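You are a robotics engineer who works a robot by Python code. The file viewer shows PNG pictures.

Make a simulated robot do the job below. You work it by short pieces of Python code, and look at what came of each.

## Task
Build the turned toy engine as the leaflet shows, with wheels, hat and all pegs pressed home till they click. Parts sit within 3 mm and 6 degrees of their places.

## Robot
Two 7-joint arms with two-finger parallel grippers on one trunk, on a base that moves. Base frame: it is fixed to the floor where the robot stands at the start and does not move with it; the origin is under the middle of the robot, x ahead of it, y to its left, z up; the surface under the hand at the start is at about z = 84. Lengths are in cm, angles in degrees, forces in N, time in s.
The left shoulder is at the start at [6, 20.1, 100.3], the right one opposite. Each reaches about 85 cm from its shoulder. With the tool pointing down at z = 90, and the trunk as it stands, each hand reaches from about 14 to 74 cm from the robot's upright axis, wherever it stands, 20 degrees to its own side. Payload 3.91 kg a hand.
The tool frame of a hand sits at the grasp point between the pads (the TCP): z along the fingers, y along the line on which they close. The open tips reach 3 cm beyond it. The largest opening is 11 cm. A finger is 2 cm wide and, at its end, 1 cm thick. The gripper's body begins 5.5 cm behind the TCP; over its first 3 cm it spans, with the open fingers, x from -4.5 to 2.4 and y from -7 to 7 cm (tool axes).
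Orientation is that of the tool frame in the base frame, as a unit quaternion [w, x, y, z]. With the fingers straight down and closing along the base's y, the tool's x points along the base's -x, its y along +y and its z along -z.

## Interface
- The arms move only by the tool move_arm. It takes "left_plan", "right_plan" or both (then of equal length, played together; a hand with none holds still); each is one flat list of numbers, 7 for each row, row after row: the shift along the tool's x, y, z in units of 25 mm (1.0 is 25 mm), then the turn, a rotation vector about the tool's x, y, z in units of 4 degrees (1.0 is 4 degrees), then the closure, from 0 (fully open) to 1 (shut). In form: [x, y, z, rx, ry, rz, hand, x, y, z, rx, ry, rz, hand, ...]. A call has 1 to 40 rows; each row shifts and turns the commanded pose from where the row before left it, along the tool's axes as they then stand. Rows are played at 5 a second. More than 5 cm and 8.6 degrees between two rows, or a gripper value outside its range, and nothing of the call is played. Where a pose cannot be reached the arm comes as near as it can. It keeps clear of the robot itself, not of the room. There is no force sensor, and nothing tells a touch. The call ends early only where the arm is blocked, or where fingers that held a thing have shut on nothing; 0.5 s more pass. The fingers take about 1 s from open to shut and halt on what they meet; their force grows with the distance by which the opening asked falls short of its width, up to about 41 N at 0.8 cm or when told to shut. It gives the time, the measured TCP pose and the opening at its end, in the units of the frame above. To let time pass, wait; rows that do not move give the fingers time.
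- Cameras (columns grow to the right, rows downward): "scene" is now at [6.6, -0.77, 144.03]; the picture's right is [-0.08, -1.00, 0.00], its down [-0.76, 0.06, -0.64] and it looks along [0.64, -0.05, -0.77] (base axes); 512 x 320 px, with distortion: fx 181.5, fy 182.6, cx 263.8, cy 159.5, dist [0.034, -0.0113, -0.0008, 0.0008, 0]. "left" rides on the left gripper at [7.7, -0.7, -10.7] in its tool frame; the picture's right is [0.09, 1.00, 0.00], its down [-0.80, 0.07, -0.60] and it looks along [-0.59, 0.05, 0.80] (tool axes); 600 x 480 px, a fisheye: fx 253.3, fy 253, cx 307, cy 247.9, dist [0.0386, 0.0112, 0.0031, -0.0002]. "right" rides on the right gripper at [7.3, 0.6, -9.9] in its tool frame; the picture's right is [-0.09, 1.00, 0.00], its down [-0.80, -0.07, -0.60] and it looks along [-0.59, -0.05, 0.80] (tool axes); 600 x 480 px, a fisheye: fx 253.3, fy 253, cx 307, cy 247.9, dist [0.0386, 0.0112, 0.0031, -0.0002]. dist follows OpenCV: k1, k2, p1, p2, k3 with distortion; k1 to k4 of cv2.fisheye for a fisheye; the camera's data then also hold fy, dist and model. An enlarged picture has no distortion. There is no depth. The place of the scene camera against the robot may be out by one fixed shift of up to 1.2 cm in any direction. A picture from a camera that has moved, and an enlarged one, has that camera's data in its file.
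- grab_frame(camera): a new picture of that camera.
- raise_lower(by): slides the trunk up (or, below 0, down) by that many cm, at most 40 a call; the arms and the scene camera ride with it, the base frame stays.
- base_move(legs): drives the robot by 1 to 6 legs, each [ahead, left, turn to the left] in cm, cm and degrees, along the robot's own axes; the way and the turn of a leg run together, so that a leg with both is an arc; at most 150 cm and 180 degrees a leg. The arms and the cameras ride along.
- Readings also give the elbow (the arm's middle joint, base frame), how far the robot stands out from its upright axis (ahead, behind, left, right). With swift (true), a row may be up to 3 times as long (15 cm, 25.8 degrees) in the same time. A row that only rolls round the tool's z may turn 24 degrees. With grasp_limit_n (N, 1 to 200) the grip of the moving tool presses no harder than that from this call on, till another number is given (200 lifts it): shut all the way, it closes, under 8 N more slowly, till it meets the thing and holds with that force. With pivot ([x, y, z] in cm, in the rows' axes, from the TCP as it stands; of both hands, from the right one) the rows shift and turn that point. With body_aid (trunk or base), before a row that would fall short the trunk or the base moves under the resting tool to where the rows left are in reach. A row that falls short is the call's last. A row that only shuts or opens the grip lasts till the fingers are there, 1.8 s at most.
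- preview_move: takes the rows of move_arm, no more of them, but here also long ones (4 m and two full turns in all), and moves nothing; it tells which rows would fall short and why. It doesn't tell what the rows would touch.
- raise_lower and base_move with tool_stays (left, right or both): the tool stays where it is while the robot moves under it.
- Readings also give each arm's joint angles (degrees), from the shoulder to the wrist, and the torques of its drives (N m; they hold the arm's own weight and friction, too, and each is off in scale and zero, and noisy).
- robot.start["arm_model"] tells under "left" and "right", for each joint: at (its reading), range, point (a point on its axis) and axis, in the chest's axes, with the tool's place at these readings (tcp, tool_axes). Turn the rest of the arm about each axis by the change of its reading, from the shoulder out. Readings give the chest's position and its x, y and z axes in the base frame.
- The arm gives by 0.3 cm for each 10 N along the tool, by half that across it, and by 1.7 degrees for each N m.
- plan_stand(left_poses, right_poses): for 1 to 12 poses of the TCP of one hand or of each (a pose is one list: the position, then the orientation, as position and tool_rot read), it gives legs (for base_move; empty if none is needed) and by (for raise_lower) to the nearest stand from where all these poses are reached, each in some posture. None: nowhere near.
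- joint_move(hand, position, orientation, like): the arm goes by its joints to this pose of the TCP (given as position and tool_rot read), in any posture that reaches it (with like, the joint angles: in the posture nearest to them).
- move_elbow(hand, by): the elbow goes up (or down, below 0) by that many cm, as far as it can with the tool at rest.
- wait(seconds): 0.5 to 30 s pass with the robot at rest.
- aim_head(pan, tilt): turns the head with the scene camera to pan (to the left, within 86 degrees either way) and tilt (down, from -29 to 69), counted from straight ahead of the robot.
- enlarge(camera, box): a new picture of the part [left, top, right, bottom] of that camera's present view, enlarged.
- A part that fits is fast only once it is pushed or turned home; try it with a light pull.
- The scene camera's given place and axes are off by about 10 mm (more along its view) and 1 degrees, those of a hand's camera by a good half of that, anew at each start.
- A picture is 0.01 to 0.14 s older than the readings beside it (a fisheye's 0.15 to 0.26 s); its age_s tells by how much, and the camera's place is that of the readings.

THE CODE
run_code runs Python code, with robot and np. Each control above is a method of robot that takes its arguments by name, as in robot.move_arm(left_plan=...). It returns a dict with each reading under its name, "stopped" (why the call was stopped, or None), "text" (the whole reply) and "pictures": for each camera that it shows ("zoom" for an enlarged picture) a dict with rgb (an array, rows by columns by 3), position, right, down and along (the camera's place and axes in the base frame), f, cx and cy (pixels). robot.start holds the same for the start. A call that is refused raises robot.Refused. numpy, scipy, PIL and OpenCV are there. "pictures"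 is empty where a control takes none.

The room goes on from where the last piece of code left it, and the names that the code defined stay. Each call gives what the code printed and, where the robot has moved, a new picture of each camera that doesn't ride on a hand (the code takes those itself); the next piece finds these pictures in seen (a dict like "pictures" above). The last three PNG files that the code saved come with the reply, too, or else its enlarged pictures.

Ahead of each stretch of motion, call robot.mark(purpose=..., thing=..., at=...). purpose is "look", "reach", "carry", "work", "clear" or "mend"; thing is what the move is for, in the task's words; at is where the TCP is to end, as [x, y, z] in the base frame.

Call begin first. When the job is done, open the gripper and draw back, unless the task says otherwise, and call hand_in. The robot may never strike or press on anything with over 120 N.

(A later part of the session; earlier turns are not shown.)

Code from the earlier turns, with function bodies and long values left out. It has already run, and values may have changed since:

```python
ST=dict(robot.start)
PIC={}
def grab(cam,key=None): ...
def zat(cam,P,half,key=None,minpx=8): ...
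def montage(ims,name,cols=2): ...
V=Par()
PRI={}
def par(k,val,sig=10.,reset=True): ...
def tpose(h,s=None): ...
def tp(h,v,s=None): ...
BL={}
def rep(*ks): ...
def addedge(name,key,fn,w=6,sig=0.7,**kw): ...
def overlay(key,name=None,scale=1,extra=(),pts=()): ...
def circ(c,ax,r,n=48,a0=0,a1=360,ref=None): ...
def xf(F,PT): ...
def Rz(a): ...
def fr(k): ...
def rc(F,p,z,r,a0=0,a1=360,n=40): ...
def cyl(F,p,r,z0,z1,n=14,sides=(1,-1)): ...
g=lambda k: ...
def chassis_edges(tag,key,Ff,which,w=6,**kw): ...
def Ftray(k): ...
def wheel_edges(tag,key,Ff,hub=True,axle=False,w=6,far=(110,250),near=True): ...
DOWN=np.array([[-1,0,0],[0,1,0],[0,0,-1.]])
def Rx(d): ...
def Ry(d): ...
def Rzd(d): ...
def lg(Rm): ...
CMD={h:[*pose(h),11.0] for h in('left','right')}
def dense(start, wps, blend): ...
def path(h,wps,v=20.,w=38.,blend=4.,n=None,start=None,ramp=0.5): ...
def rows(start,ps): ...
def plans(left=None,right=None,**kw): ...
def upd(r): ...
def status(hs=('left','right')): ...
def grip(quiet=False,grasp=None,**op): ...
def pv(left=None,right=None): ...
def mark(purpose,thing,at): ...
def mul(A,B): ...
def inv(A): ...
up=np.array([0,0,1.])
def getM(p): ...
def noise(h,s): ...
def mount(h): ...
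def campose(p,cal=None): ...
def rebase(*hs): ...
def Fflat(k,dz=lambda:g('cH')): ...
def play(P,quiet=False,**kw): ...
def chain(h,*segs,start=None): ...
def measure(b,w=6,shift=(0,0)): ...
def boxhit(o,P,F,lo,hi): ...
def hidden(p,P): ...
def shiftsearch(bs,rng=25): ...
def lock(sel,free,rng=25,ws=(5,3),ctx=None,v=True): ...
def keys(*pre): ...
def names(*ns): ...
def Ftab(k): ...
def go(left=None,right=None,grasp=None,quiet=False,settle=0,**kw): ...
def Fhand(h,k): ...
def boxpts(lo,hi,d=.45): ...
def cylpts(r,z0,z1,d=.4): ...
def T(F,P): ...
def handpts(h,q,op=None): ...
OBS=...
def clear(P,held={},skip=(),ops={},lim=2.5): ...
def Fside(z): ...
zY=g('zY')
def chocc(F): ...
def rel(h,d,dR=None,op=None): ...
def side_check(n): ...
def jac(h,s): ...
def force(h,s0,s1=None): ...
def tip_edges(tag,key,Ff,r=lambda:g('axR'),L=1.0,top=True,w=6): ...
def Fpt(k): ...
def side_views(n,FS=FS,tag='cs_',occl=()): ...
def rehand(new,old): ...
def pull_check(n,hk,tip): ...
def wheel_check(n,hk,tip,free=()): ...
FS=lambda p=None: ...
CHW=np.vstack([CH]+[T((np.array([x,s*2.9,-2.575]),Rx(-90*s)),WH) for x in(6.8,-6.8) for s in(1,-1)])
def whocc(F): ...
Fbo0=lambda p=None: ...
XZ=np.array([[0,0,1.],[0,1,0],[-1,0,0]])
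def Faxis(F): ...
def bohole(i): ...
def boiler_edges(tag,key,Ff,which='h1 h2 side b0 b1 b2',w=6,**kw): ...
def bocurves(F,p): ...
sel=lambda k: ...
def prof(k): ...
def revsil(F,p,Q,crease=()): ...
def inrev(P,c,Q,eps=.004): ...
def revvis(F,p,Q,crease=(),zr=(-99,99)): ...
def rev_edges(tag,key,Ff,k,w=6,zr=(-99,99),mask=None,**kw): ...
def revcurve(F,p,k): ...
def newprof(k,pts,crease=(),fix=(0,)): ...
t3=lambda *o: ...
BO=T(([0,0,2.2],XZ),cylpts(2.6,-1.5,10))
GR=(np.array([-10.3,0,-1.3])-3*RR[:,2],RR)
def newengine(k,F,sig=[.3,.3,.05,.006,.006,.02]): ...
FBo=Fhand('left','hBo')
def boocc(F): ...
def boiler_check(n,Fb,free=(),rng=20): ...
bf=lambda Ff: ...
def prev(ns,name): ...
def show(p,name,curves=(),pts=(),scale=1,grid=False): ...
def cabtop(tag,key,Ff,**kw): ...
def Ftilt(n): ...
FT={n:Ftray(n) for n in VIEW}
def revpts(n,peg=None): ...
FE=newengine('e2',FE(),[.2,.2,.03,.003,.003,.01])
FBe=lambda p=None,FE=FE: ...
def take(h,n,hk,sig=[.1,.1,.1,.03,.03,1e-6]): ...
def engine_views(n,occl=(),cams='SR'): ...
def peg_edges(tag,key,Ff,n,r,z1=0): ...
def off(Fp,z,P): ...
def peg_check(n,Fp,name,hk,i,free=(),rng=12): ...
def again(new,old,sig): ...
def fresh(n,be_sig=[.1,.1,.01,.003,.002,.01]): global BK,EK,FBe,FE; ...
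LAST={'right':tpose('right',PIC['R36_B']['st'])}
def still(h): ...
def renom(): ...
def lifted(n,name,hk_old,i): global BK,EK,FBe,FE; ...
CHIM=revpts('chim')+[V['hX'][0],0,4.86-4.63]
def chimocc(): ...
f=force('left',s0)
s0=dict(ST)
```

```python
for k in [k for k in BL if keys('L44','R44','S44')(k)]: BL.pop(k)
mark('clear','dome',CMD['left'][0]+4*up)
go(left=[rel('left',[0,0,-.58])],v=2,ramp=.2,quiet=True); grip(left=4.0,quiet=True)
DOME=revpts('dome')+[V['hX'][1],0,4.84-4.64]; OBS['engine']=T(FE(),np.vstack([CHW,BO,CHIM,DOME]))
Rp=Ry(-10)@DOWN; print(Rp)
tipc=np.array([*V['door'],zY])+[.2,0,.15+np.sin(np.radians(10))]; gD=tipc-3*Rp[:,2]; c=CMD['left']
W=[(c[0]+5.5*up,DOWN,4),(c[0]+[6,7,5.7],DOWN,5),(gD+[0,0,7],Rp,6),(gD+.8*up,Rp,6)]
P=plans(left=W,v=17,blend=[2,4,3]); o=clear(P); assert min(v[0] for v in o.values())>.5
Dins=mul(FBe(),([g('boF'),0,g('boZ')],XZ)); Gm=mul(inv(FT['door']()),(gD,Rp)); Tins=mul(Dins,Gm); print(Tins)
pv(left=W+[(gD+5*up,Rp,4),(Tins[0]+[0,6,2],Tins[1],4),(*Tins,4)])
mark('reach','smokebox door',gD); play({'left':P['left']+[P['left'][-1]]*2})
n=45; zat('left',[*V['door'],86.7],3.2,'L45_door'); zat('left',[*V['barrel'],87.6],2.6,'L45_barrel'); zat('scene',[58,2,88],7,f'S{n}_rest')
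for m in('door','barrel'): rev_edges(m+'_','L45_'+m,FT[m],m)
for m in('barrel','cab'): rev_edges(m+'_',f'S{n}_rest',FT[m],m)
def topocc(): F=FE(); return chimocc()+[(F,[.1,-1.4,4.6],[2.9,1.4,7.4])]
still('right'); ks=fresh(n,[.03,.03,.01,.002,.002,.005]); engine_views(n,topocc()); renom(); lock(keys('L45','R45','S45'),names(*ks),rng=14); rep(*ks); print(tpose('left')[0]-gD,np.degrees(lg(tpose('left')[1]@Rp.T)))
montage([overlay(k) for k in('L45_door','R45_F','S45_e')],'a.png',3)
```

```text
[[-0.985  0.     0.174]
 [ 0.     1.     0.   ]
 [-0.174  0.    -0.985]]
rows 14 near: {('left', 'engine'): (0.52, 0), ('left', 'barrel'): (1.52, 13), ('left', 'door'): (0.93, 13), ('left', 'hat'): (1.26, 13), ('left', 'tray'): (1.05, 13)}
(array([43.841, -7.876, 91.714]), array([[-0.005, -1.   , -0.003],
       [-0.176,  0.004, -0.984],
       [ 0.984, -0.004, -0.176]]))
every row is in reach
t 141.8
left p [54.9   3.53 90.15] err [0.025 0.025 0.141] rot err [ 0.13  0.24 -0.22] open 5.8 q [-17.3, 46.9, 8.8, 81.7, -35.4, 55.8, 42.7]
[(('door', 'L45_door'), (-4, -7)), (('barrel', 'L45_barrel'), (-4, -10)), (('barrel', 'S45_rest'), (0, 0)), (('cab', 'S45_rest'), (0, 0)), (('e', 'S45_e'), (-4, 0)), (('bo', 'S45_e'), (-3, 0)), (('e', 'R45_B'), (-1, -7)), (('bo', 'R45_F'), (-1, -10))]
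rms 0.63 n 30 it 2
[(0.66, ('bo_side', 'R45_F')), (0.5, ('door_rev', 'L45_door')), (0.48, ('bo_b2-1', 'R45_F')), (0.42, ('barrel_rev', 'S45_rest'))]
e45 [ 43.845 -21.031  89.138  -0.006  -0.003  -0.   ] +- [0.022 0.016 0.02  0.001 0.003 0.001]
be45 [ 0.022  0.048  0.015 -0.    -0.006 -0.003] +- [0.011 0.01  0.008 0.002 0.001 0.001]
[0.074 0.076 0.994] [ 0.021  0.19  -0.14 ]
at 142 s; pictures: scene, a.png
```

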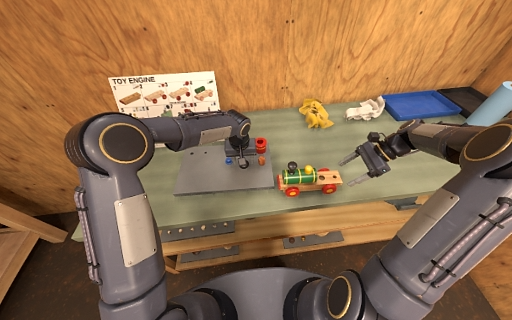

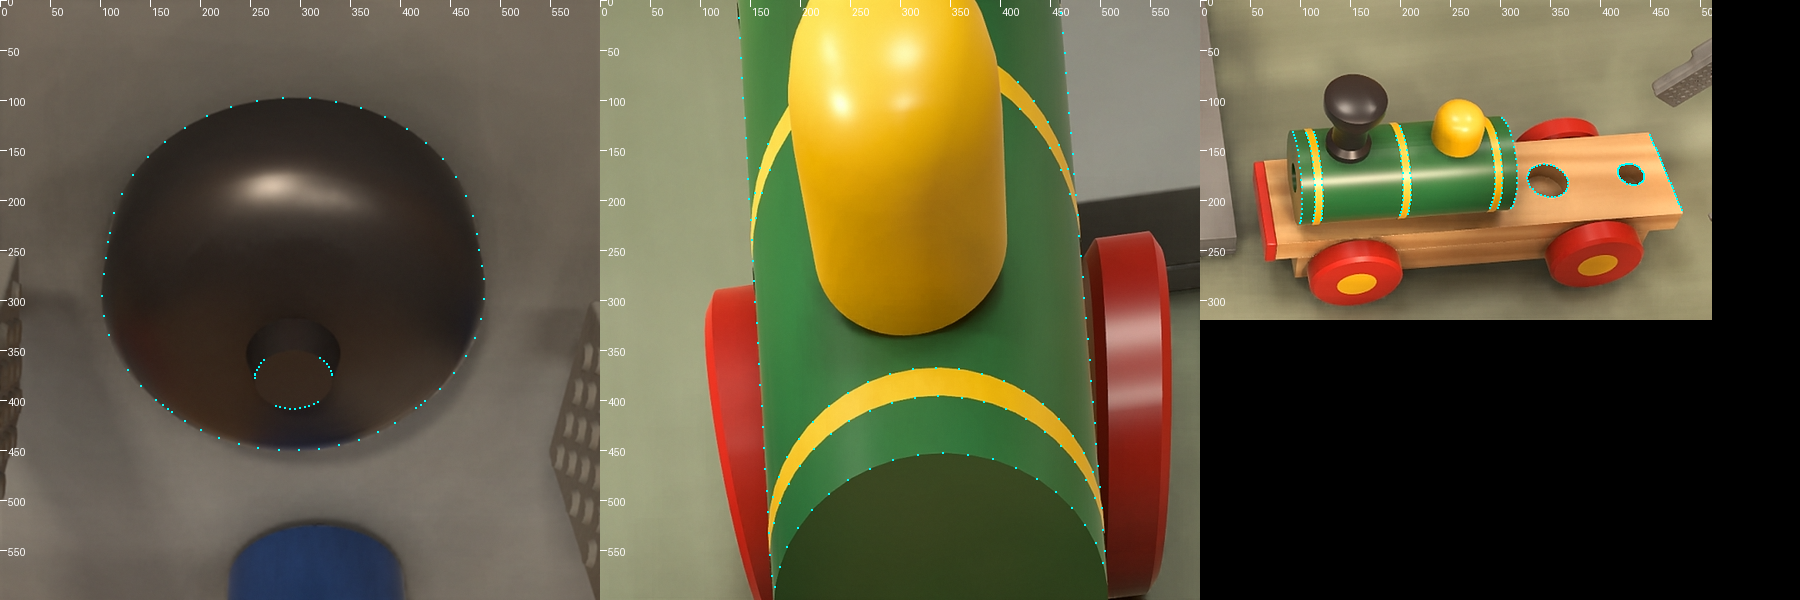

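```python
rebase('right'); Rg=mul((FE()[0],Rzd(90)),GR)
mark('reach','smokebox door, and chassis to steady it',gD)
go(left=[rel('left',[-.05,-.06,-.88])],right=[(*Rg,7.4)],v=4,ramp=.3,settle=2)
n=46; zat('left',[*V['door'],86.7],3.2,'L46_door'); zat('left',[*V['barrel'],87.6],2.6,'L46_barrel'); zat('right',T(FE(),[-7.5,0,0]),5.5,'R46_B')
for m in('door','barrel'): rev_edges(m+'_','L46_'+m,FT[m],m)
chassis_edges('e_','R46_B',FE,'h3 h4 tR tL tB'); renom(); lock(keys('L46','R46'),names(),rng=20)
print('left - target',tpose('left')[0]-gD,'lowest tip over tray',tp('left',[1,0,3])[2]-zY); print('right in chassis',mul(inv(FE()),tpose('right'))[0]-GR[0])
montage([overlay(k) for k in('L46_door','R46_B')]+[show(zat('scene',T(FE(),[-10,0,0]),5),None)],'a.png',3)
```

```text
t 143.5
left p [54.8   3.39 89.27] err [-0.025 -0.055  0.141] rot err [ 0.13  0.24 -0.22] open 5.8 q [-17.3, 47.7, 8.4, 82.2, -35.8, 54.5, 43.3]
right p [ 43.95 -33.18  90.11] err [ 0.105  0.079 -0.026] rot err [ 0.1  -0.05 -0.1 ] open 7.39 q [27.2, 29.8, -5.4, 89.3, 20.5, 73.1, 49.7]
[(('door', 'L46_door'), (-2, -8)), (('barrel', 'L46_barrel'), (-7, -11)), (('e', 'R46_B'), (-1, -9))]
rms 0.73 n 12 it 1
[(0.59, ('door_rev', 'L46_door')), (0.33, ('barrel_rev', 'L46_barrel')), (0.28, ('e_h4', 'R46_B')), (0.28, ('e_h3', 'R46_B'))]
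left - target [ 0.022 -0.08   0.075] lowest tip over tray 0.2265798639770793
right in chassis [-0.074 -0.11  -0.172]
at 144 s; pictures: scene, a.png
```

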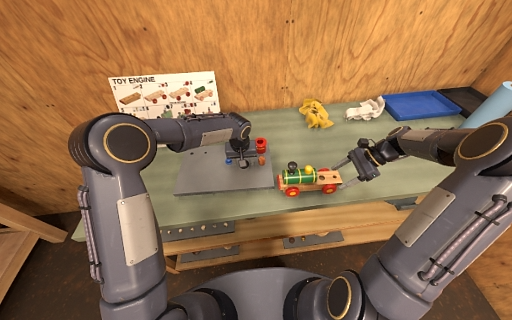

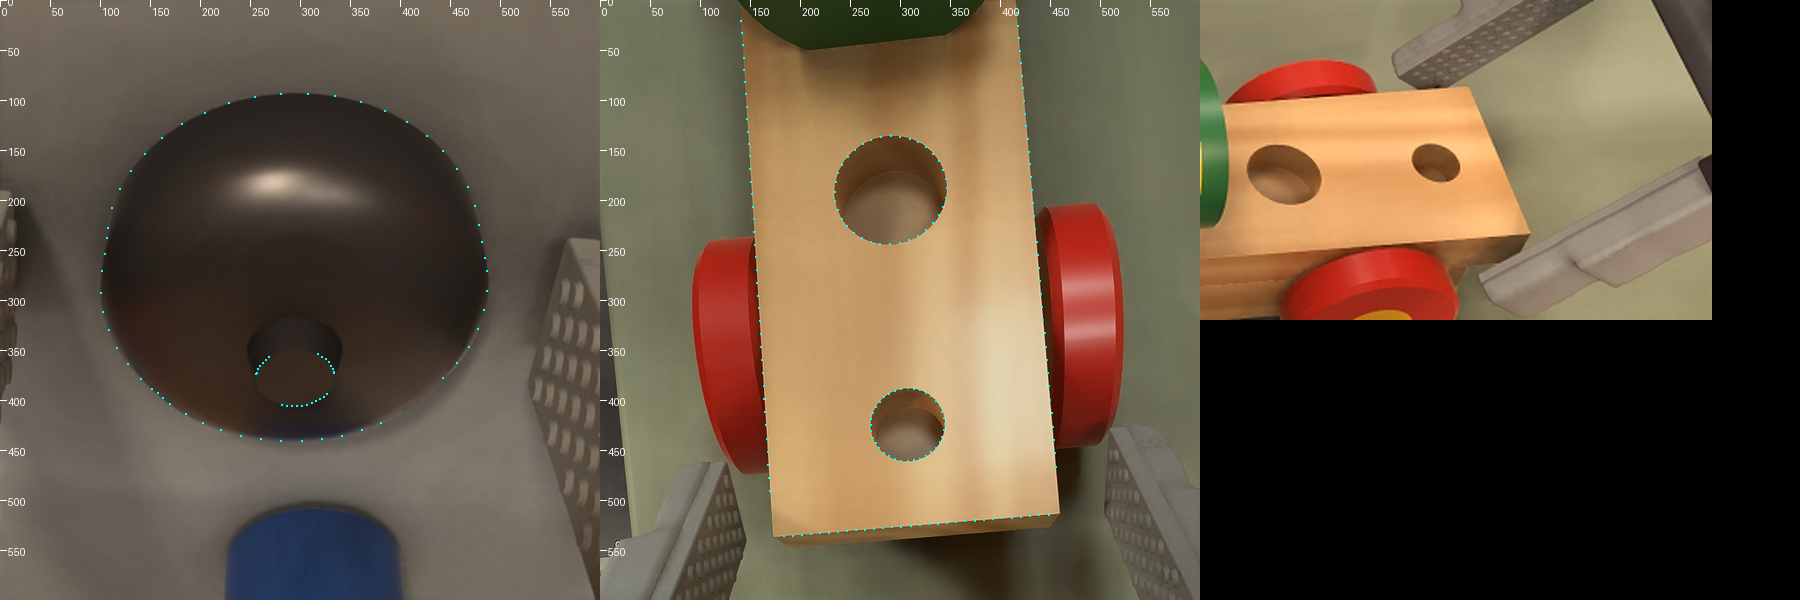

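```python
Fdo=take('left','door','hO',[.1,.05,.1,.03,.05,1e-6]); grip(left=0,right=0); assert 3.7<ST['left_opening']<4.3 and 5.2<ST['right_opening']<5.8
DOOR=revpts('door',(.8,1.4))
Dins=mul((FBe()[0],Rzd(90)),([g('boF'),0,g('boZ')],XZ)); Tins=mul(Dins,inv(fr('hO'))); c=CMD['left']
W=[(c[0]+3.5*up,c[1],0),(Tins[0]+[1,6.5,2.2],Rx(8)@Tins[1],0),(Tins[0]+[0,2.8,.1],Tins[1],0)]
P=plans(left=W,v=10,w=36,blend=[1.5,2]); o=clear(P,{'left':(fr('hO'),DOOR)}); assert min(v[0] for k,v in o.items() if k[1] not in('tray','table'))>.4
mark('carry','smokebox door',Tins[0]); play({'left':P['left']+[P['left'][-1]]*2})
n=47; O=Fdo({'st':ST}); zat('left',T(O,[0,0,-.8]),4,'L47_o'); zat('scene',T(O,[0,0,-1.2]),3.6,'S47_o'); grab('left','L47'); zat('left',T(FE(),[7,0,4]),5,'L47_bo')
montage([show(PIC[k],None,curves=[revcurve(O,PIC[k],'door'),rc(O,PIC[k],-1.2,.8)[0],rc(Faxis(FBe()),PIC[k],g('boF'),.83)[0]],grid=True,scale=1 if k[0]=='L' else 1.17) for k in('L47_o','S47_o','L47','L47_bo')],'a.png')
```

```text
t 144.9
left p [54.8   3.36 89.3 ] err [-0.025 -0.085  0.171] rot err [0.34 0.24 0.03] open 3.99 q [-17.6, 47.8, 8.2, 82.0, -35.9, 54.8, 43.5]
right p [ 44.03 -33.25  90.13] err [ 0.185  0.009 -0.006] rot err [0.13 0.08 0.03] open 5.59 q [27.2, 29.8, -5.4, 89.3, 20.5, 73.1, 49.8]
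rows 22 near: {('left', 'table'): (2.24, 0), ('left', 'barrel'): (2.3, 6), ('left', 'hat'): (1.91, 0), ('left', 'tray'): (0.55, 0), ('left_held', 'table'): (0.72, 0), ('left_held', 'driver'): (2.26, 0), ('left_held', 'tray'): (0.16, 1), ('left_held', 'engine'): (1.02, 21), ('left', 'engine'): (1.86, 21)}
t 149.8
left p [43.76 -4.85 91.8 ] err [-0.044  0.007  0.041] rot err [ 0.14 -0.25  0.08] open 3.97 q [28.0, 58.8, 42.9, 108.1, 48.5, 33.6, 44.3]
at 150 s; pictures: scene, a.png
```

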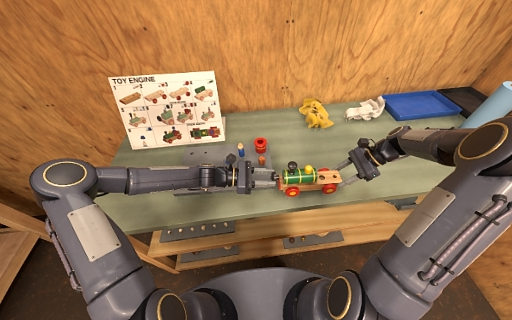

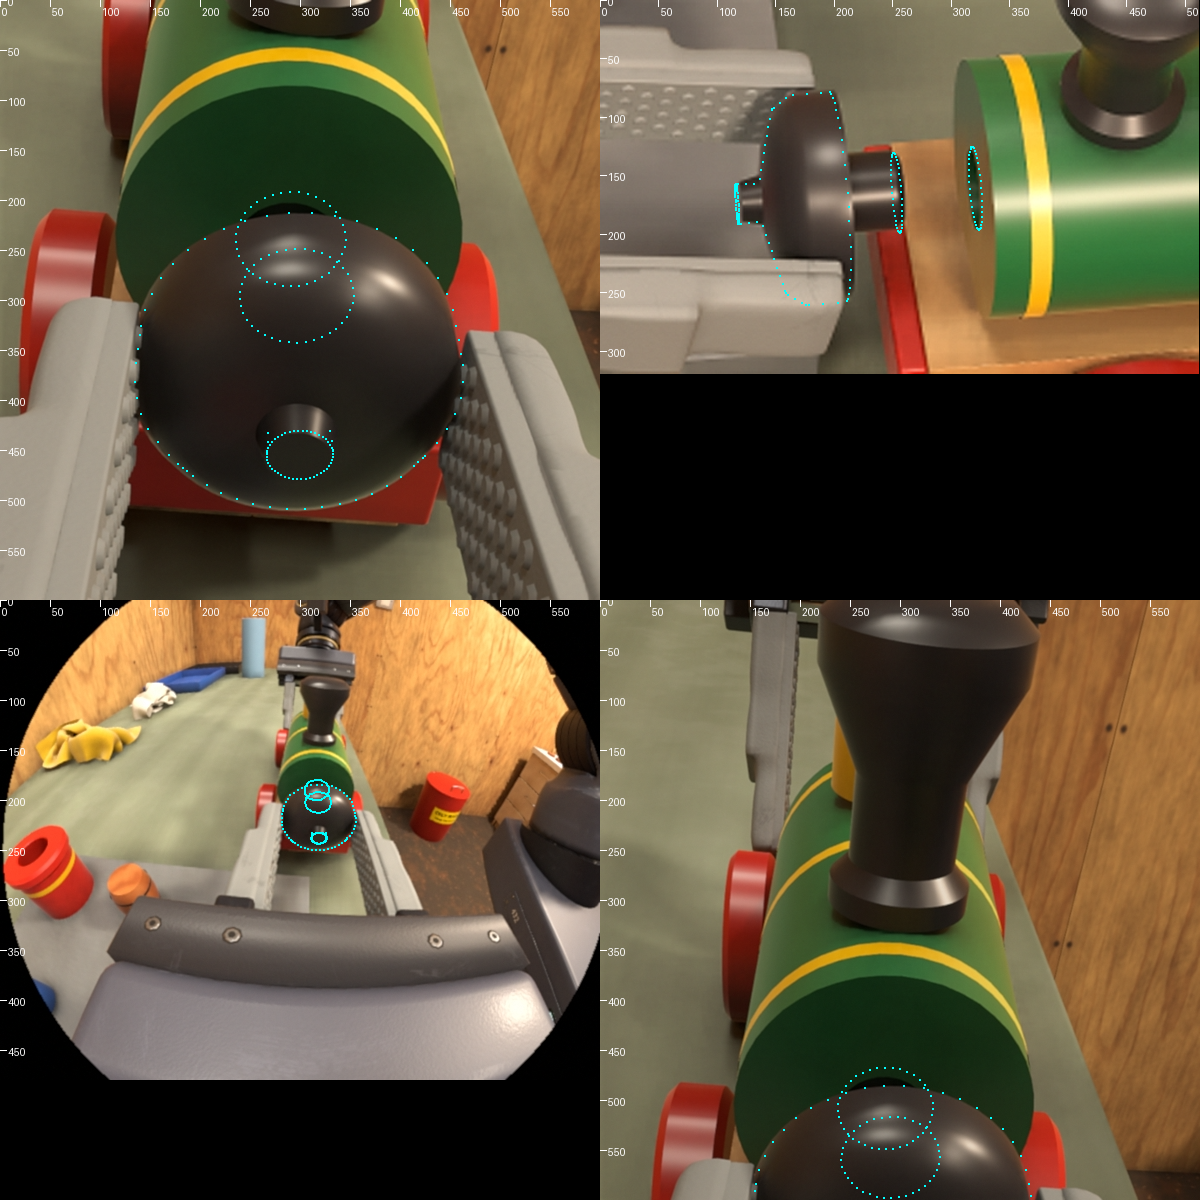

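```python
par('fh',[.83,0.],[.1,.2])
fh=lambda Ff:(lambda p:xf(Ff(p),circ([g('boF'),0,g('boZ')+V['fh'][1]],[1,0,0],V['fh'][0],40)))
for k,Ff in(('L29_bo',Fbo0),('L30_bo',Fbo0),('L31_F',FBo),('L32_F',FBo)): addedge('fh_',k,fh(Ff),4,thr=4)
lock(lambda k:k[0]=='fh_',lambda n:n=='fh',rng=0,ws=(3,2)); rep('fh')
par('pegdoor',1.1,.2); par('pegRdoor',.8,.05)
def door_check(n,hk,free=(),rng=14,peg=True):
    Fo=Fhand('left',hk); O=Fo({'st':ST}); F=FE(); oc=topocc()+[(O,[-2.2,-1.5,0],[2.2,1.5,1.2]),(O,[-1.5,-2.2,0],[1.5,2.2,1.2])]
    zat('left',T(O,[-1,0,-1]),4.4,f'L{n}_o'); zat('scene',T(O,[0,0,-1.2]),3.6,f'S{n}_o'); PIC[f'L{n}_b']=dict(PIC[f'L{n}_o'],occl=oc)
    engine_views(n,oc); BL.pop(('bo_h2',f'R{n}_F'))
    for k in(f'L{n}_o',f'S{n}_o'): rev_edges(hk+'_',k,Fo,'door')
    boiler_edges('bo_',f'L{n}_b',FBe,'b0 F'); boiler_edges('bo_',f'S{n}_o',FBe,'b0 F')
    addedge('bo_s',f'L{n}_b',lambda p,Fb=FBe:cyl(Faxis(Fb()),p,g('boR'),5,9.8,20))
    if peg: peg_edges(hk+'_',f'S{n}_o',Fo,'door',lambda:g('pegRdoor'),-.15); addedge('bo_fh',f'S{n}_o',fh(FBe))
    renom(); lock(keys(f'L{n}',f'R{n}',f'S{n}'),names(hk,*free),rng=rng); rep(hk,*free)
    D=mul(inv(FBe()),Fo({'st':ST})); H=np.array([g('boF'),0,g('boZ')+V['fh'][1]])
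    print('in boiler frame: back face',D[0]-H,'peg end',T(D,[0,0,-g('pegdoor')])-H,'axis',D[1][:,2],'tool-cmd',tpose('left')[0]-CMD['left'][0])
    montage([overlay(k) for k in(f'L{n}_o',f'L{n}_b',f'S{n}_o',f'S{n}_e')],'a.png')
door_check(47,'hO',(*fresh(47,[.03,.03,.01,.002,.002,.005]),'pegdoor','pegRdoor'))
```

```text
[(('fh', 'L29_bo'), (0, 0)), (('fh', 'L30_bo'), (0, 0)), (('fh', 'L31_F'), (0, 0)), (('fh', 'L32_F'), (0, 0))]
rms 0.68 n 2 it 1
[(0.74, ('fh_', 'L30_bo')), (0.72, ('fh_', 'L29_bo')), (0.56, ('fh_', 'L31_F')), (0.55, ('fh_', 'L32_F'))]
fh [ 0.808 -0.093] +- [0.007 0.021]
[(('e', 'S47_e'), (-2, -2)), (('bo', 'S47_e'), (-1, 0)), (('e', 'R47_B'), (7, -6)), (('bo', 'R47_F'), (6, -14)), (('hO', 'L47_o'), (-3, 2)), (('hO', 'S47_o'), (3, -2)), (('bo', 'L47_b'), (-3, 9)), (('bo', 'S47_o'), (-1, -1))]
rms 0.67 n 38 it 2
[(1.18, ('bo_F', 'L47_b')), (1.03, ('hO_rev', 'S47_o')), (0.69, ('bo_b0-1', 'L47_b')), (0.67, ('bo_F', 'S47_e'))]
hO [ 0.306 -0.047  3.258  0.002  0.001  0.   ] +- [0.008 0.004 0.012 0.003 0.002 0.   ]
e47 [ 43.96  -20.921  89.163  -0.005  -0.003   0.005] +- [0.028 0.028 0.021 0.001 0.003 0.001]
be47 [ 0.006  0.041  0.019 -0.    -0.004 -0.003] +- [0.011 0.01  0.008 0.002 0.001 0.001]
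pegdoor [1.181] +- [0.007]
pegRdoor [0.778] +- [0.006]
in boiler frame: back face [2.714 0.04  0.335] peg end [1.533 0.038 0.332] axis [1.    0.002 0.002] tool-cmd [ 0.001 -0.082  0.124]
at 150 s; pictures: a.png
```

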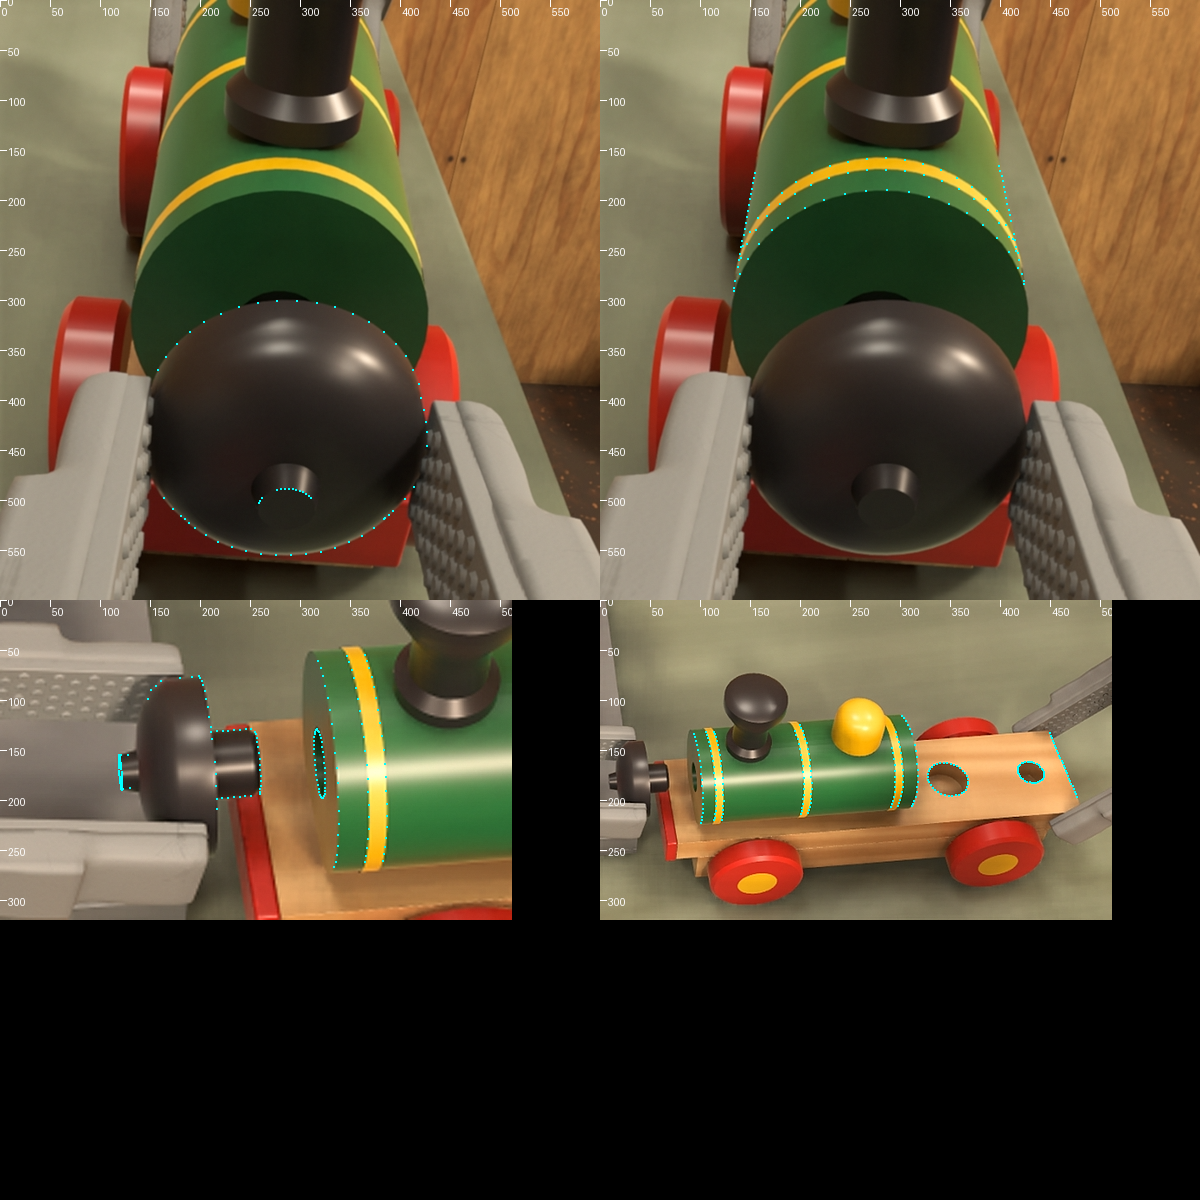

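```python
par('fh',[.81,0.],[.01,.2]); addedge('fh_','L47_o',fh(FBe),5,mask=lambda uv:uv[:,1]<299,thr=3)
lock(lambda k:k==('fh_','L47_o'),lambda n:n=='fh',rng=0,ws=(3,2)); rep('fh')
assert abs(V['fh'][1])<.06
par('fh',[.81,0.],[.01,.01]); s0=dict(ST)
mark('work','smokebox door',Tins[0])
go(left=[rel('left',[.03,-1.22,-.17])],v=2,ramp=.2,settle=2); print(force('left',s0))
LAST['right']=tpose('right',PIC['R47_B']['st']); still('right')
again('hO48','hO',[.01,.01,.01,.003,.003,1e-6]); door_check(48,'hO48')
```

```text
[(('fh', 'L47_o'), (0, 0))]
rms 0.13 n 2 it 0
[(0.13, ('fh_', 'L47_o'))]
fh [0.81 0.01] +- [0.01  0.012]
t 151.3
left p [43.9  -6.07 91.69] err [0.066 0.007 0.101] rot err [ 0.2  -0.2   0.15] open 3.97 q [26.6, 60.1, 43.3, 107.7, 49.2, 31.9, 43.8]
[0.4 0.7 0.2]
[(('e', 'S48_e'), (1, 0)), (('bo', 'S48_e'), (1, 1)), (('e', 'R48_B'), (0, 0)), (('bo', 'R48_F'), (1, 1)), (('hO48', 'L48_o'), (0, 0)), (('hO48', 'S48_o'), (6, 5)), (('bo', 'L48_b'), (-6, 4)), (('bo', 'S48_o'), (4, 4))]
rms 0.76 n 24 it 3
[(1.09, ('hO48_rev', 'S48_o')), (1.02, ('bo_F', 'L48_b')), (0.98, ('hO48_pegend', 'S48_o')), (0.7, ('bo_b0-1', 'L48_b'))]
hO48 [ 0.309 -0.053  3.261  0.005  0.     0.   ] +- [0.005 0.003 0.007 0.002 0.002 0.   ]
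in boiler frame: back face [1.524 0.025 0.071] peg end [0.343 0.02  0.066] axis [1.    0.004 0.004] tool-cmd [-0.017 -0.049  0.125]
at 151 s; pictures: scene, a.png
```

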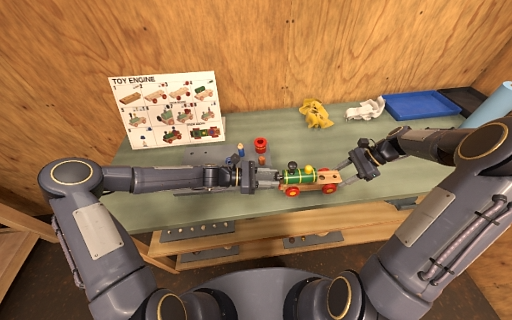

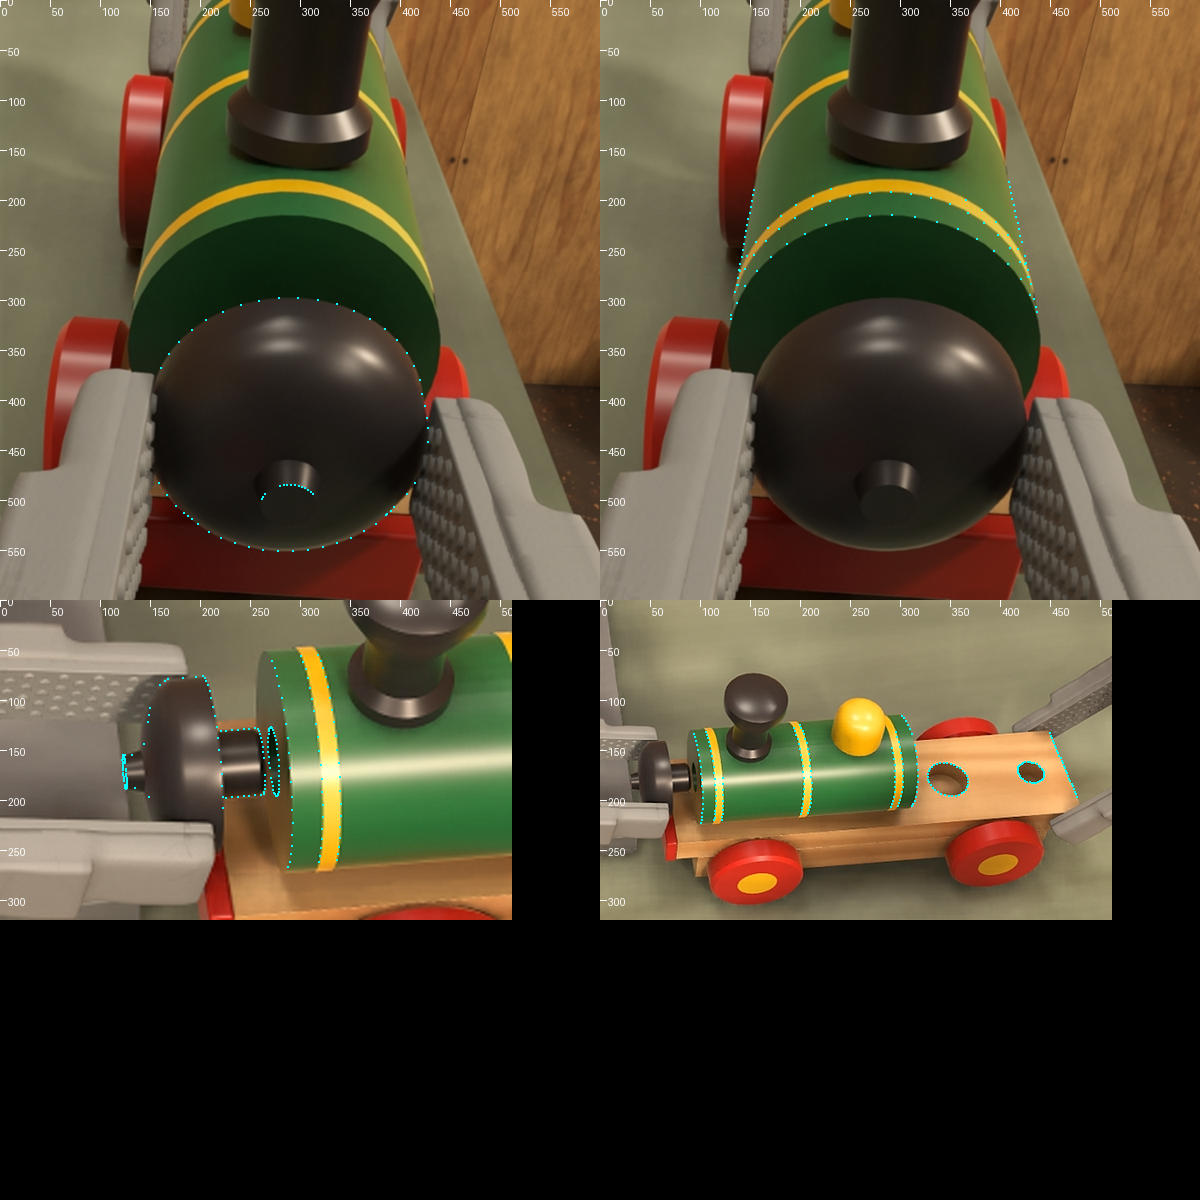

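```python
go(left=[rel('left',[.02,-.15,-.06]),rel('left',[.02,-.75,-.06])],v=1.2,ramp=.2,blend=.1,settle=2); print(force('left',s0),force('right',s0))
still('right'); again('hO49','hO',[.05,.03,.05,.02,.05,1e-6]); door_check(49,'hO49',peg=False)
```

```text
t 152.8
left p [43.84 -6.71 91.65] err [-0.014  0.117  0.121] rot err [ 0.2  -0.18 -0.08] open 3.97 q [25.8, 60.9, 43.5, 107.3, 49.6, 30.9, 43.5]
[-0.1  1.1 -0.2] [ 0.1 -0.4 -0.2]
[(('e', 'S49_e'), (1, 0)), (('bo', 'S49_e'), (1, 1)), (('e', 'R49_B'), (0, 0)), (('bo', 'R49_F'), (1, 1)), (('hO49', 'L49_o'), (0, -1)), (('hO49', 'S49_o'), (7, 0)), (('bo', 'L49_b'), (3, 3)), (('bo', 'S49_o'), (4, 5))]
rms 0.68 n 24 it 2
[(0.98, ('bo_F', 'L49_b')), (0.96, ('hO49_rev', 'S49_o')), (0.71, ('bo_s', 'L49_b')), (0.69, ('bo_F', 'S49_e'))]
hO49 [ 0.299 -0.038  3.293 -0.002  0.004  0.   ] +- [0.008 0.004 0.012 0.003 0.002 0.   ]
in boiler frame: back face [ 0.795 -0.011 -0.026] peg end [-0.386 -0.006 -0.026] axis [ 1.    -0.004  0.   ] tool-cmd [0.018 0.002 0.106]
at 153 s; pictures: scene, a.png
```

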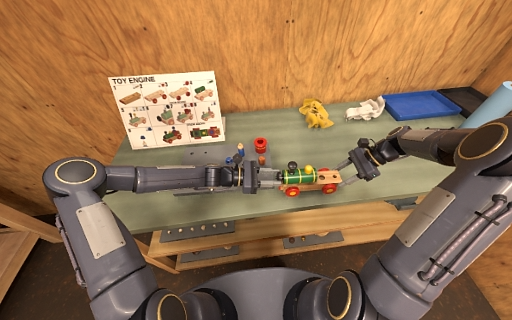

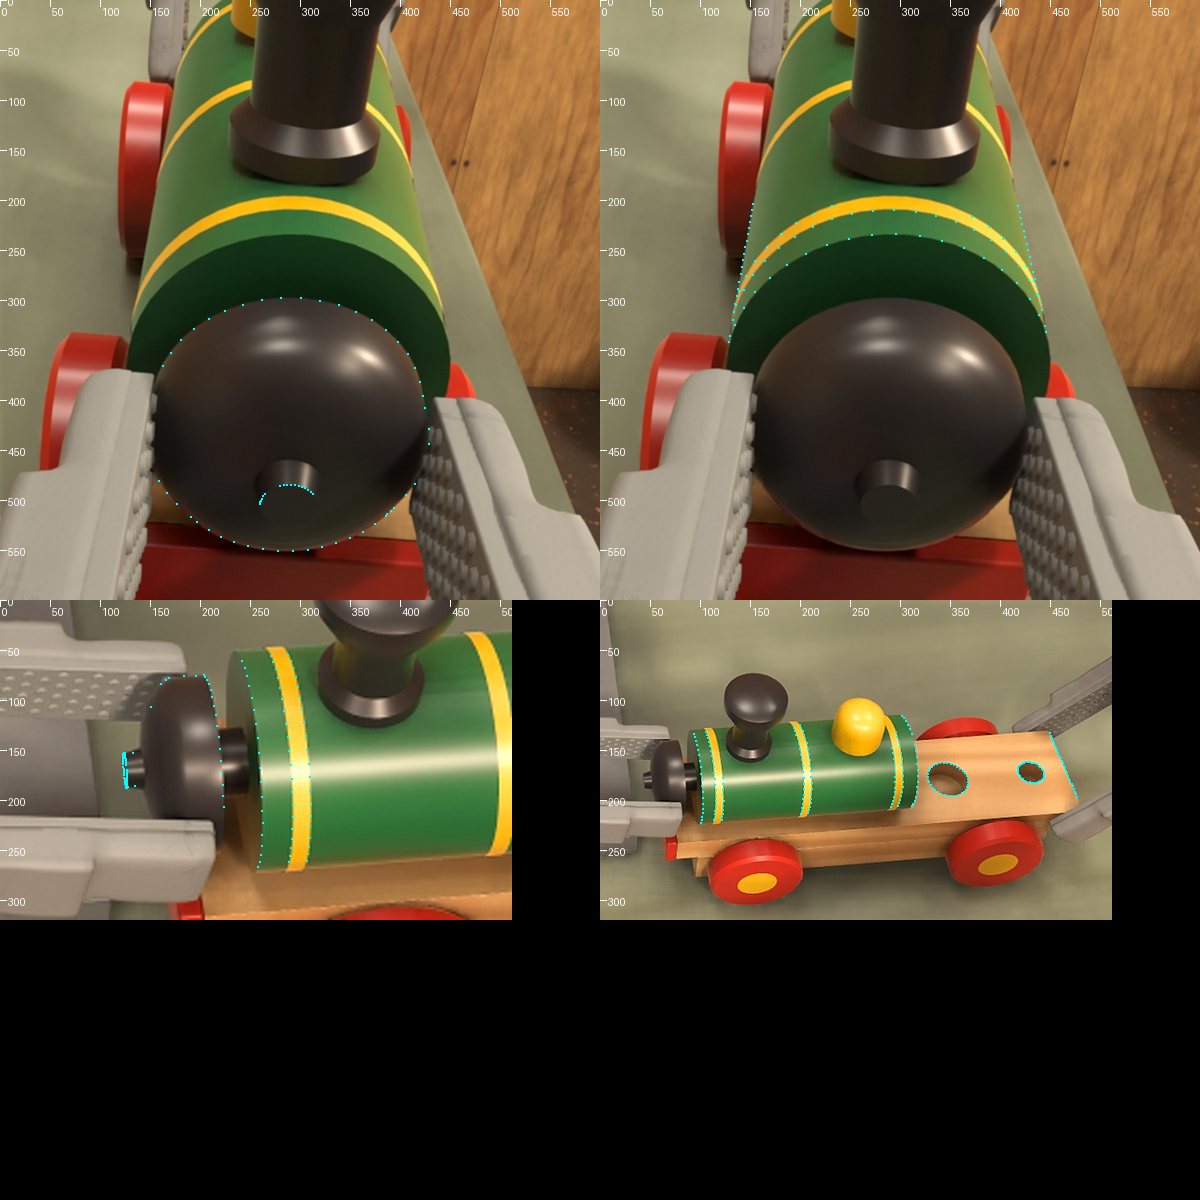

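```python
s0=dict(ST)
go(left=[rel('left',[0,-2.15,0])],v=1.6,ramp=.2,settle=1); print(force('left',s0),force('right',s0)); status(['right'])
def follow_right(ek):
    # engine rides with the right hand
    d=np.array(ST['right_position'])-PREV['right_position']; V[ek][1]+=d[1]; PRI[ek]=(V[ek].copy(),np.array([.3,.3,.3,.03,.02,.02]))
PREV=s0; ks=fresh(50,[.05,.03,.02,.002,.004,.005]); follow_right(ks[0])
again('hO50','hO',[.05,.03,.2,.02,.05,1e-6]); door_check(50,'hO50',ks,rng=20,peg=False)
```

```text
t 154.7
left p [44.05 -8.36 91.6 ] err [0.196 0.617 0.071] rot err [ 0.02 -0.25  0.08] open 3.97 q [24.0, 62.5, 44.2, 106.4, 50.4, 29.0, 43.1]
[-2.2 17.2  4.9] [  0.3 -13.9  -1.6]
right p [ 43.86 -33.84  90.13] err [ 0.015 -0.581 -0.006] rot err [-0.49  0.14 -0.38] open 5.59 q [27.5, 29.8, -5.7, 88.5, 20.0, 73.6, 49.8]
[(('e', 'S50_e'), (3, 0)), (('bo', 'S50_e'), (5, 0)), (('e', 'R50_B'), (-6, 4)), (('bo', 'R50_F'), (-1, 10)), (('hO50', 'L50_o'), (0, 0)), (('hO50', 'S50_o'), (6, 7)), (('bo', 'L50_b'), (-13, -3)), (('bo', 'S50_o'), (10, -5))]
rms 0.7 n 36 it 2
[(0.99, ('bo_F', 'L50_b')), (0.9, ('hO50_rev', 'S50_o')), (0.79, ('bo_b0-1', 'L50_b')), (0.58, ('bo_b01', 'L50_b'))]
hO50 [ 0.309 -0.062  3.272  0.011  0.007  0.   ] +- [0.009 0.004 0.013 0.003 0.002 0.   ]
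e50 [ 43.981 -21.6    89.173  -0.005   0.005  -0.001] +- [0.028 0.029 0.03  0.002 0.006 0.001]
be50 [-0.11   0.011  0.018 -0.    -0.001 -0.   ] +- [0.013 0.017 0.013 0.002 0.002 0.001]
in boiler frame: back face [ 0.037 -0.013  0.025] peg end [-1.145 -0.027  0.026] axis [ 1.     0.012 -0.001] tool-cmd [0.097 0.585 0.121]
at 155 s; pictures: scene, a.png
```

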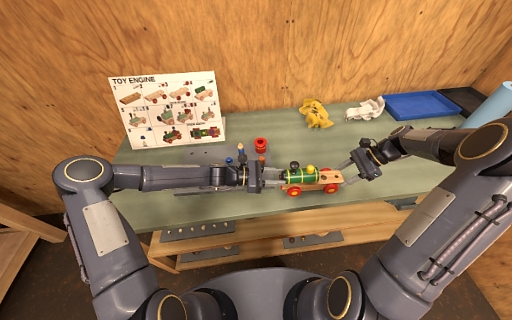

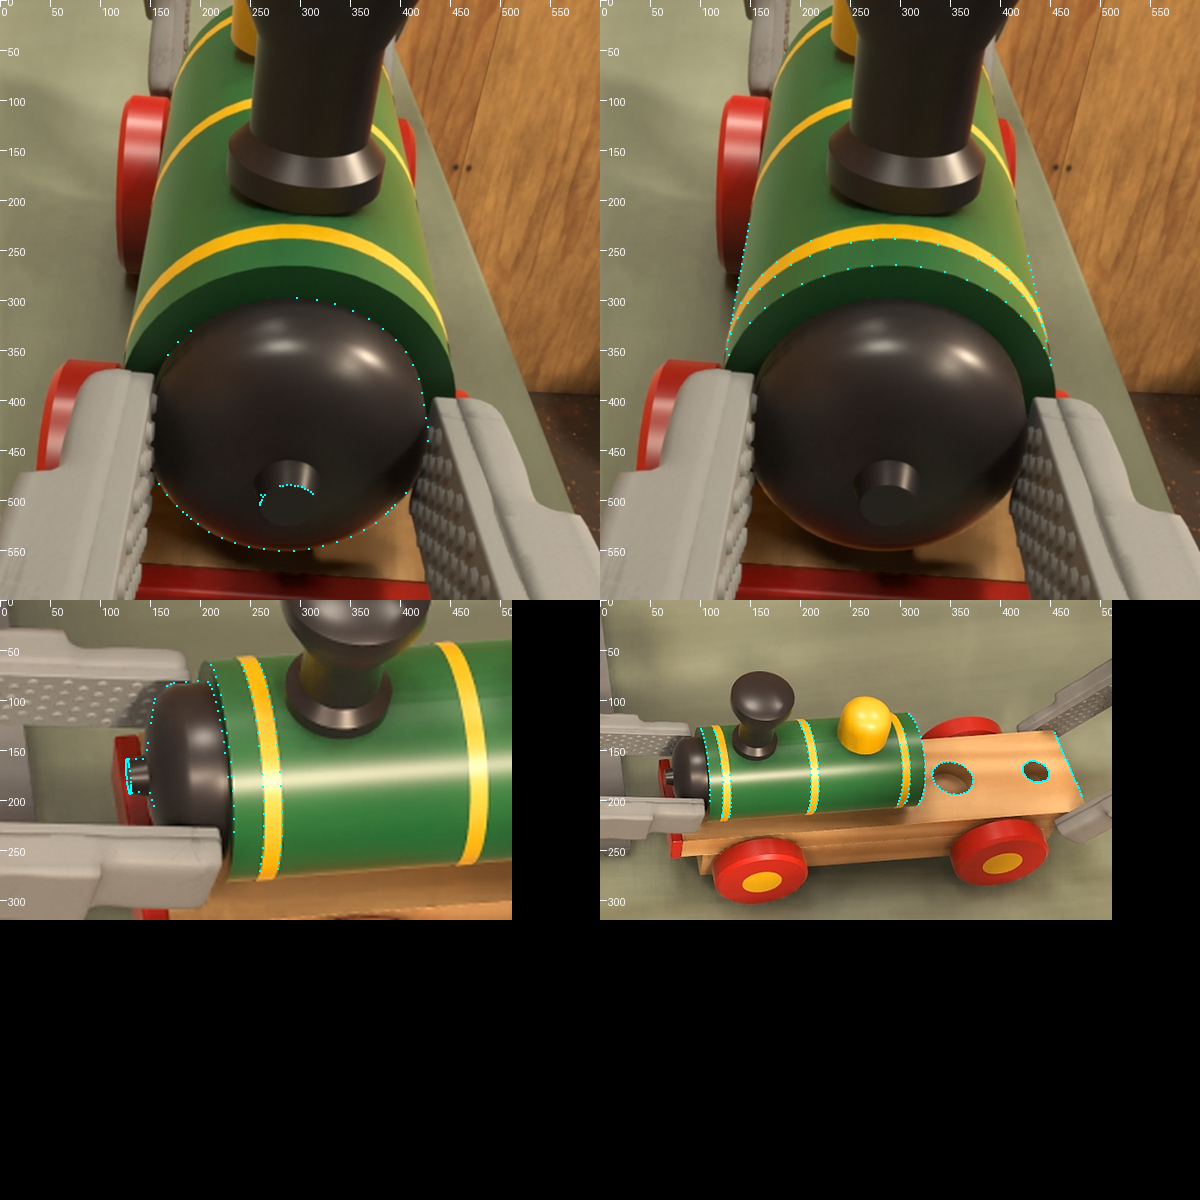

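```python
PREV=dict(ST)
go(left=[rel('left',[0,1.9,0])],v=2.2,ramp=.2,settle=1); print(force('left',s0),force('right',s0)); status(['right'])
ks=fresh(51,[.1,.03,.02,.002,.004,.005]); follow_right(ks[0]); V[ks[1]][0]=0.03; PRI[ks[1]][0][0]=.03
again('hO51','hO',[.05,.03,.2,.02,.05,1e-6]); door_check(51,'hO51',ks,rng=20,peg=False)
```

```text
t 156.2
left p [43.89 -7.36 91.58] err [ 0.036 -0.283  0.051] rot err [-0.03 -0.2   0.15] open 3.97 q [25.3, 61.5, 43.8, 107.2, 50.1, 30.2, 43.0]
[ 2.  -7.1  1.7] [-0.6  4.2  1.7]
right p [ 44.02 -32.91  90.04] err [ 0.175  0.349 -0.096] rot err [ 0.2 -0.   0. ] open 5.59 q [27.0, 29.7, -5.4, 89.5, 20.5, 72.9, 50.0]
[(('e', 'S51_e'), (1, 0)), (('bo', 'S51_e'), (2, 3)), (('e', 'R51_B'), (0, -4)), (('bo', 'R51_F'), (-6, -4)), (('hO51', 'L51_o'), (-1, 0)), (('hO51', 'S51_o'), (4, 2)), (('bo', 'L51_b'), (3, 5)), (('bo', 'S51_o'), (5, 7))]
rms 0.73 n 36 it 3
[(1.28, ('hO51_rev', 'S51_o')), (1.25, ('bo_F', 'L51_b')), (0.75, ('bo_b0-1', 'L51_b')), (0.6, ('bo_b01', 'S51_o'))]
hO51 [ 0.308 -0.061  3.267  0.01   0.006  0.   ] +- [0.009 0.004 0.013 0.003 0.003 0.   ]
e51 [ 43.994 -20.641  89.162  -0.002  -0.004   0.004] +- [0.028 0.029 0.03  0.002 0.006 0.001]
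be51 [ 0.033  0.037  0.013 -0.    -0.002 -0.003] +- [0.014 0.017 0.014 0.002 0.002 0.001]
in boiler frame: back face [ 0.013 -0.014  0.013] peg end [-1.168 -0.027  0.019] axis [ 1.     0.01  -0.005] tool-cmd [ 0.029 -0.248  0.122]
at 156 s; pictures: scene, a.png
```

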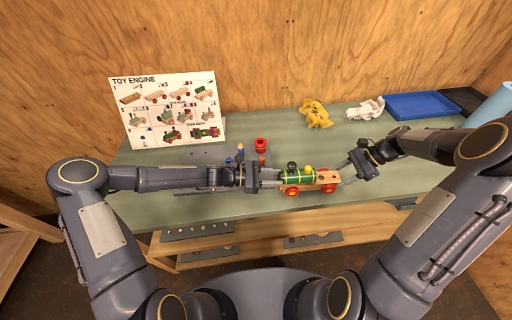

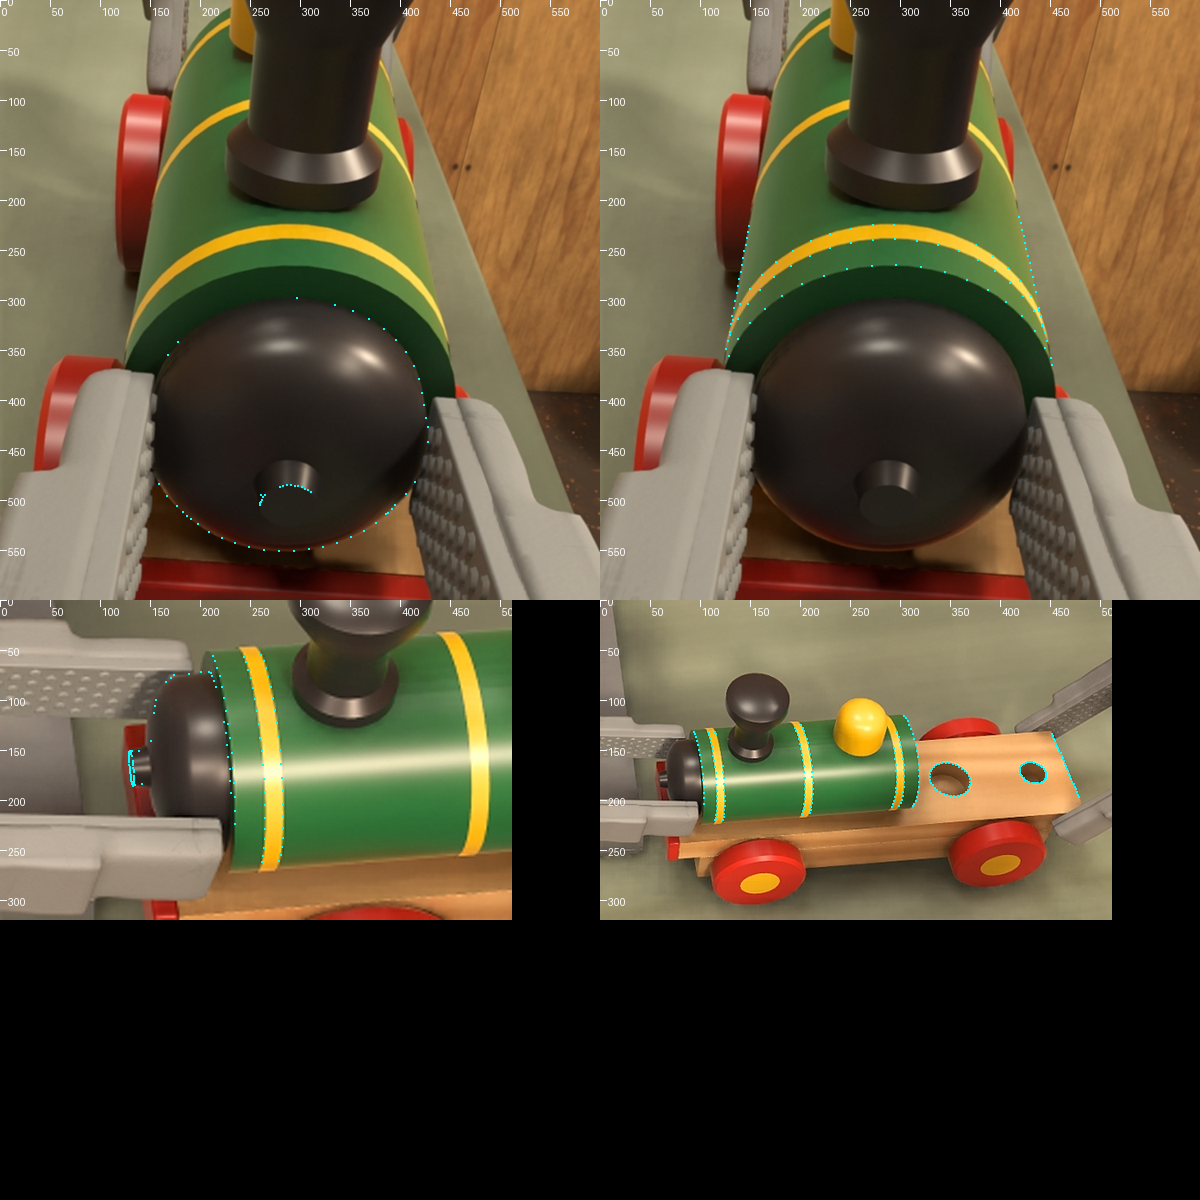

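```python
mark('clear','smokebox door',[40,22,106]); grip(right=7.6,quiet=True); grip(left=6.2,quiet=True)
DOORe=T(([10,0,2.2],XZ),revpts('door')); ENG=[CHW,BO,CHIM,DOME,DOORe]; OBS['engine']=T(FE(),np.vstack(ENG))+[0,.2,0]
RY=Rzd(-90)@DOWN; gcab=np.array([*V['cab'],zY+6.15]); cl=CMD['left']; cr=CMD['right']
WL=[(cl[0]+[0,5,.8],cl[1],6.2),([41,17,99],Rx(35)@Rzd(-25)@cl[1],8),([39.5,24,106],DOWN,11)]
WR=[(cr[0]+[0,-2,4],cr[1],7.6),([54,-22,99],Rx(20)@RY,7.6),(gcab+6*up,RY,7.6),(gcab,RY,7.4)]
Pl=path('left',WL,v=16,w=40,blend=[2.5,6]); Pr=path('right',WR,v=16,blend=[2,8,3])
o=clear({'left':Pl,'right':Pr}); pv(left=WL+[WL[-1]],right=WR); print(len(Pl),len(Pr))
assert min(v[0] for v in o.values())>.5
mark('reach','cab',gcab); play({'left':Pl,'right':Pr+[Pr[-1]]*2})
n=52; zat('right',[*V['cab'],89.5],4,'R52_cab'); zat('right',[*V['barrel'],87.6],2.6,'R52_barrel'); zat('right',[*V['driver'],89.6],2.6,'R52_driver'); zat('scene',[58,2,88],7,'S52_rest'); zat('left',[*V['hat'],86.7],2.5,'L52_hat'); zat('left',T(FE(),[-6,0,1]),5,'L52_e');zat('scene',T(FE(),[1,0,2.5]),8.8,'S52_e')
montage([show(PIC[k],None) for k in PIC if k[1:4]=='52_']+[show(grab('right'),None),show(grab('left'),None)],'a.png',3)
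```

```text
rows 21 near: {('left', 'tray'): (2.35, 0), ('left', 'engine'): (0.89, 0), ('right', 'engine'): (0.81, 0), ('right', 'cab'): (0.91, 16), ('right', 'barrel'): (1.83, 20)}
every row is in reach
21 17
t 163.2
left p [ 39.56  23.94 106.17] err [ 0.06 -0.06  0.17] rot err [0.23 0.23 0.  ] open 10.78 q [20.3, 7.1, 33.1, 97.8, -23.9, 81.8, 17.4]
right p [63.18 -3.9  91.87] err [-0.026  0.118 -0.211] rot err [ 0.08  0.24 -0.  ] open 7.58 q [-23.0, 64.2, -12.2, 42.8, -8.3, 79.5, 109.0]
at 163 s; pictures: scene, a.png
```

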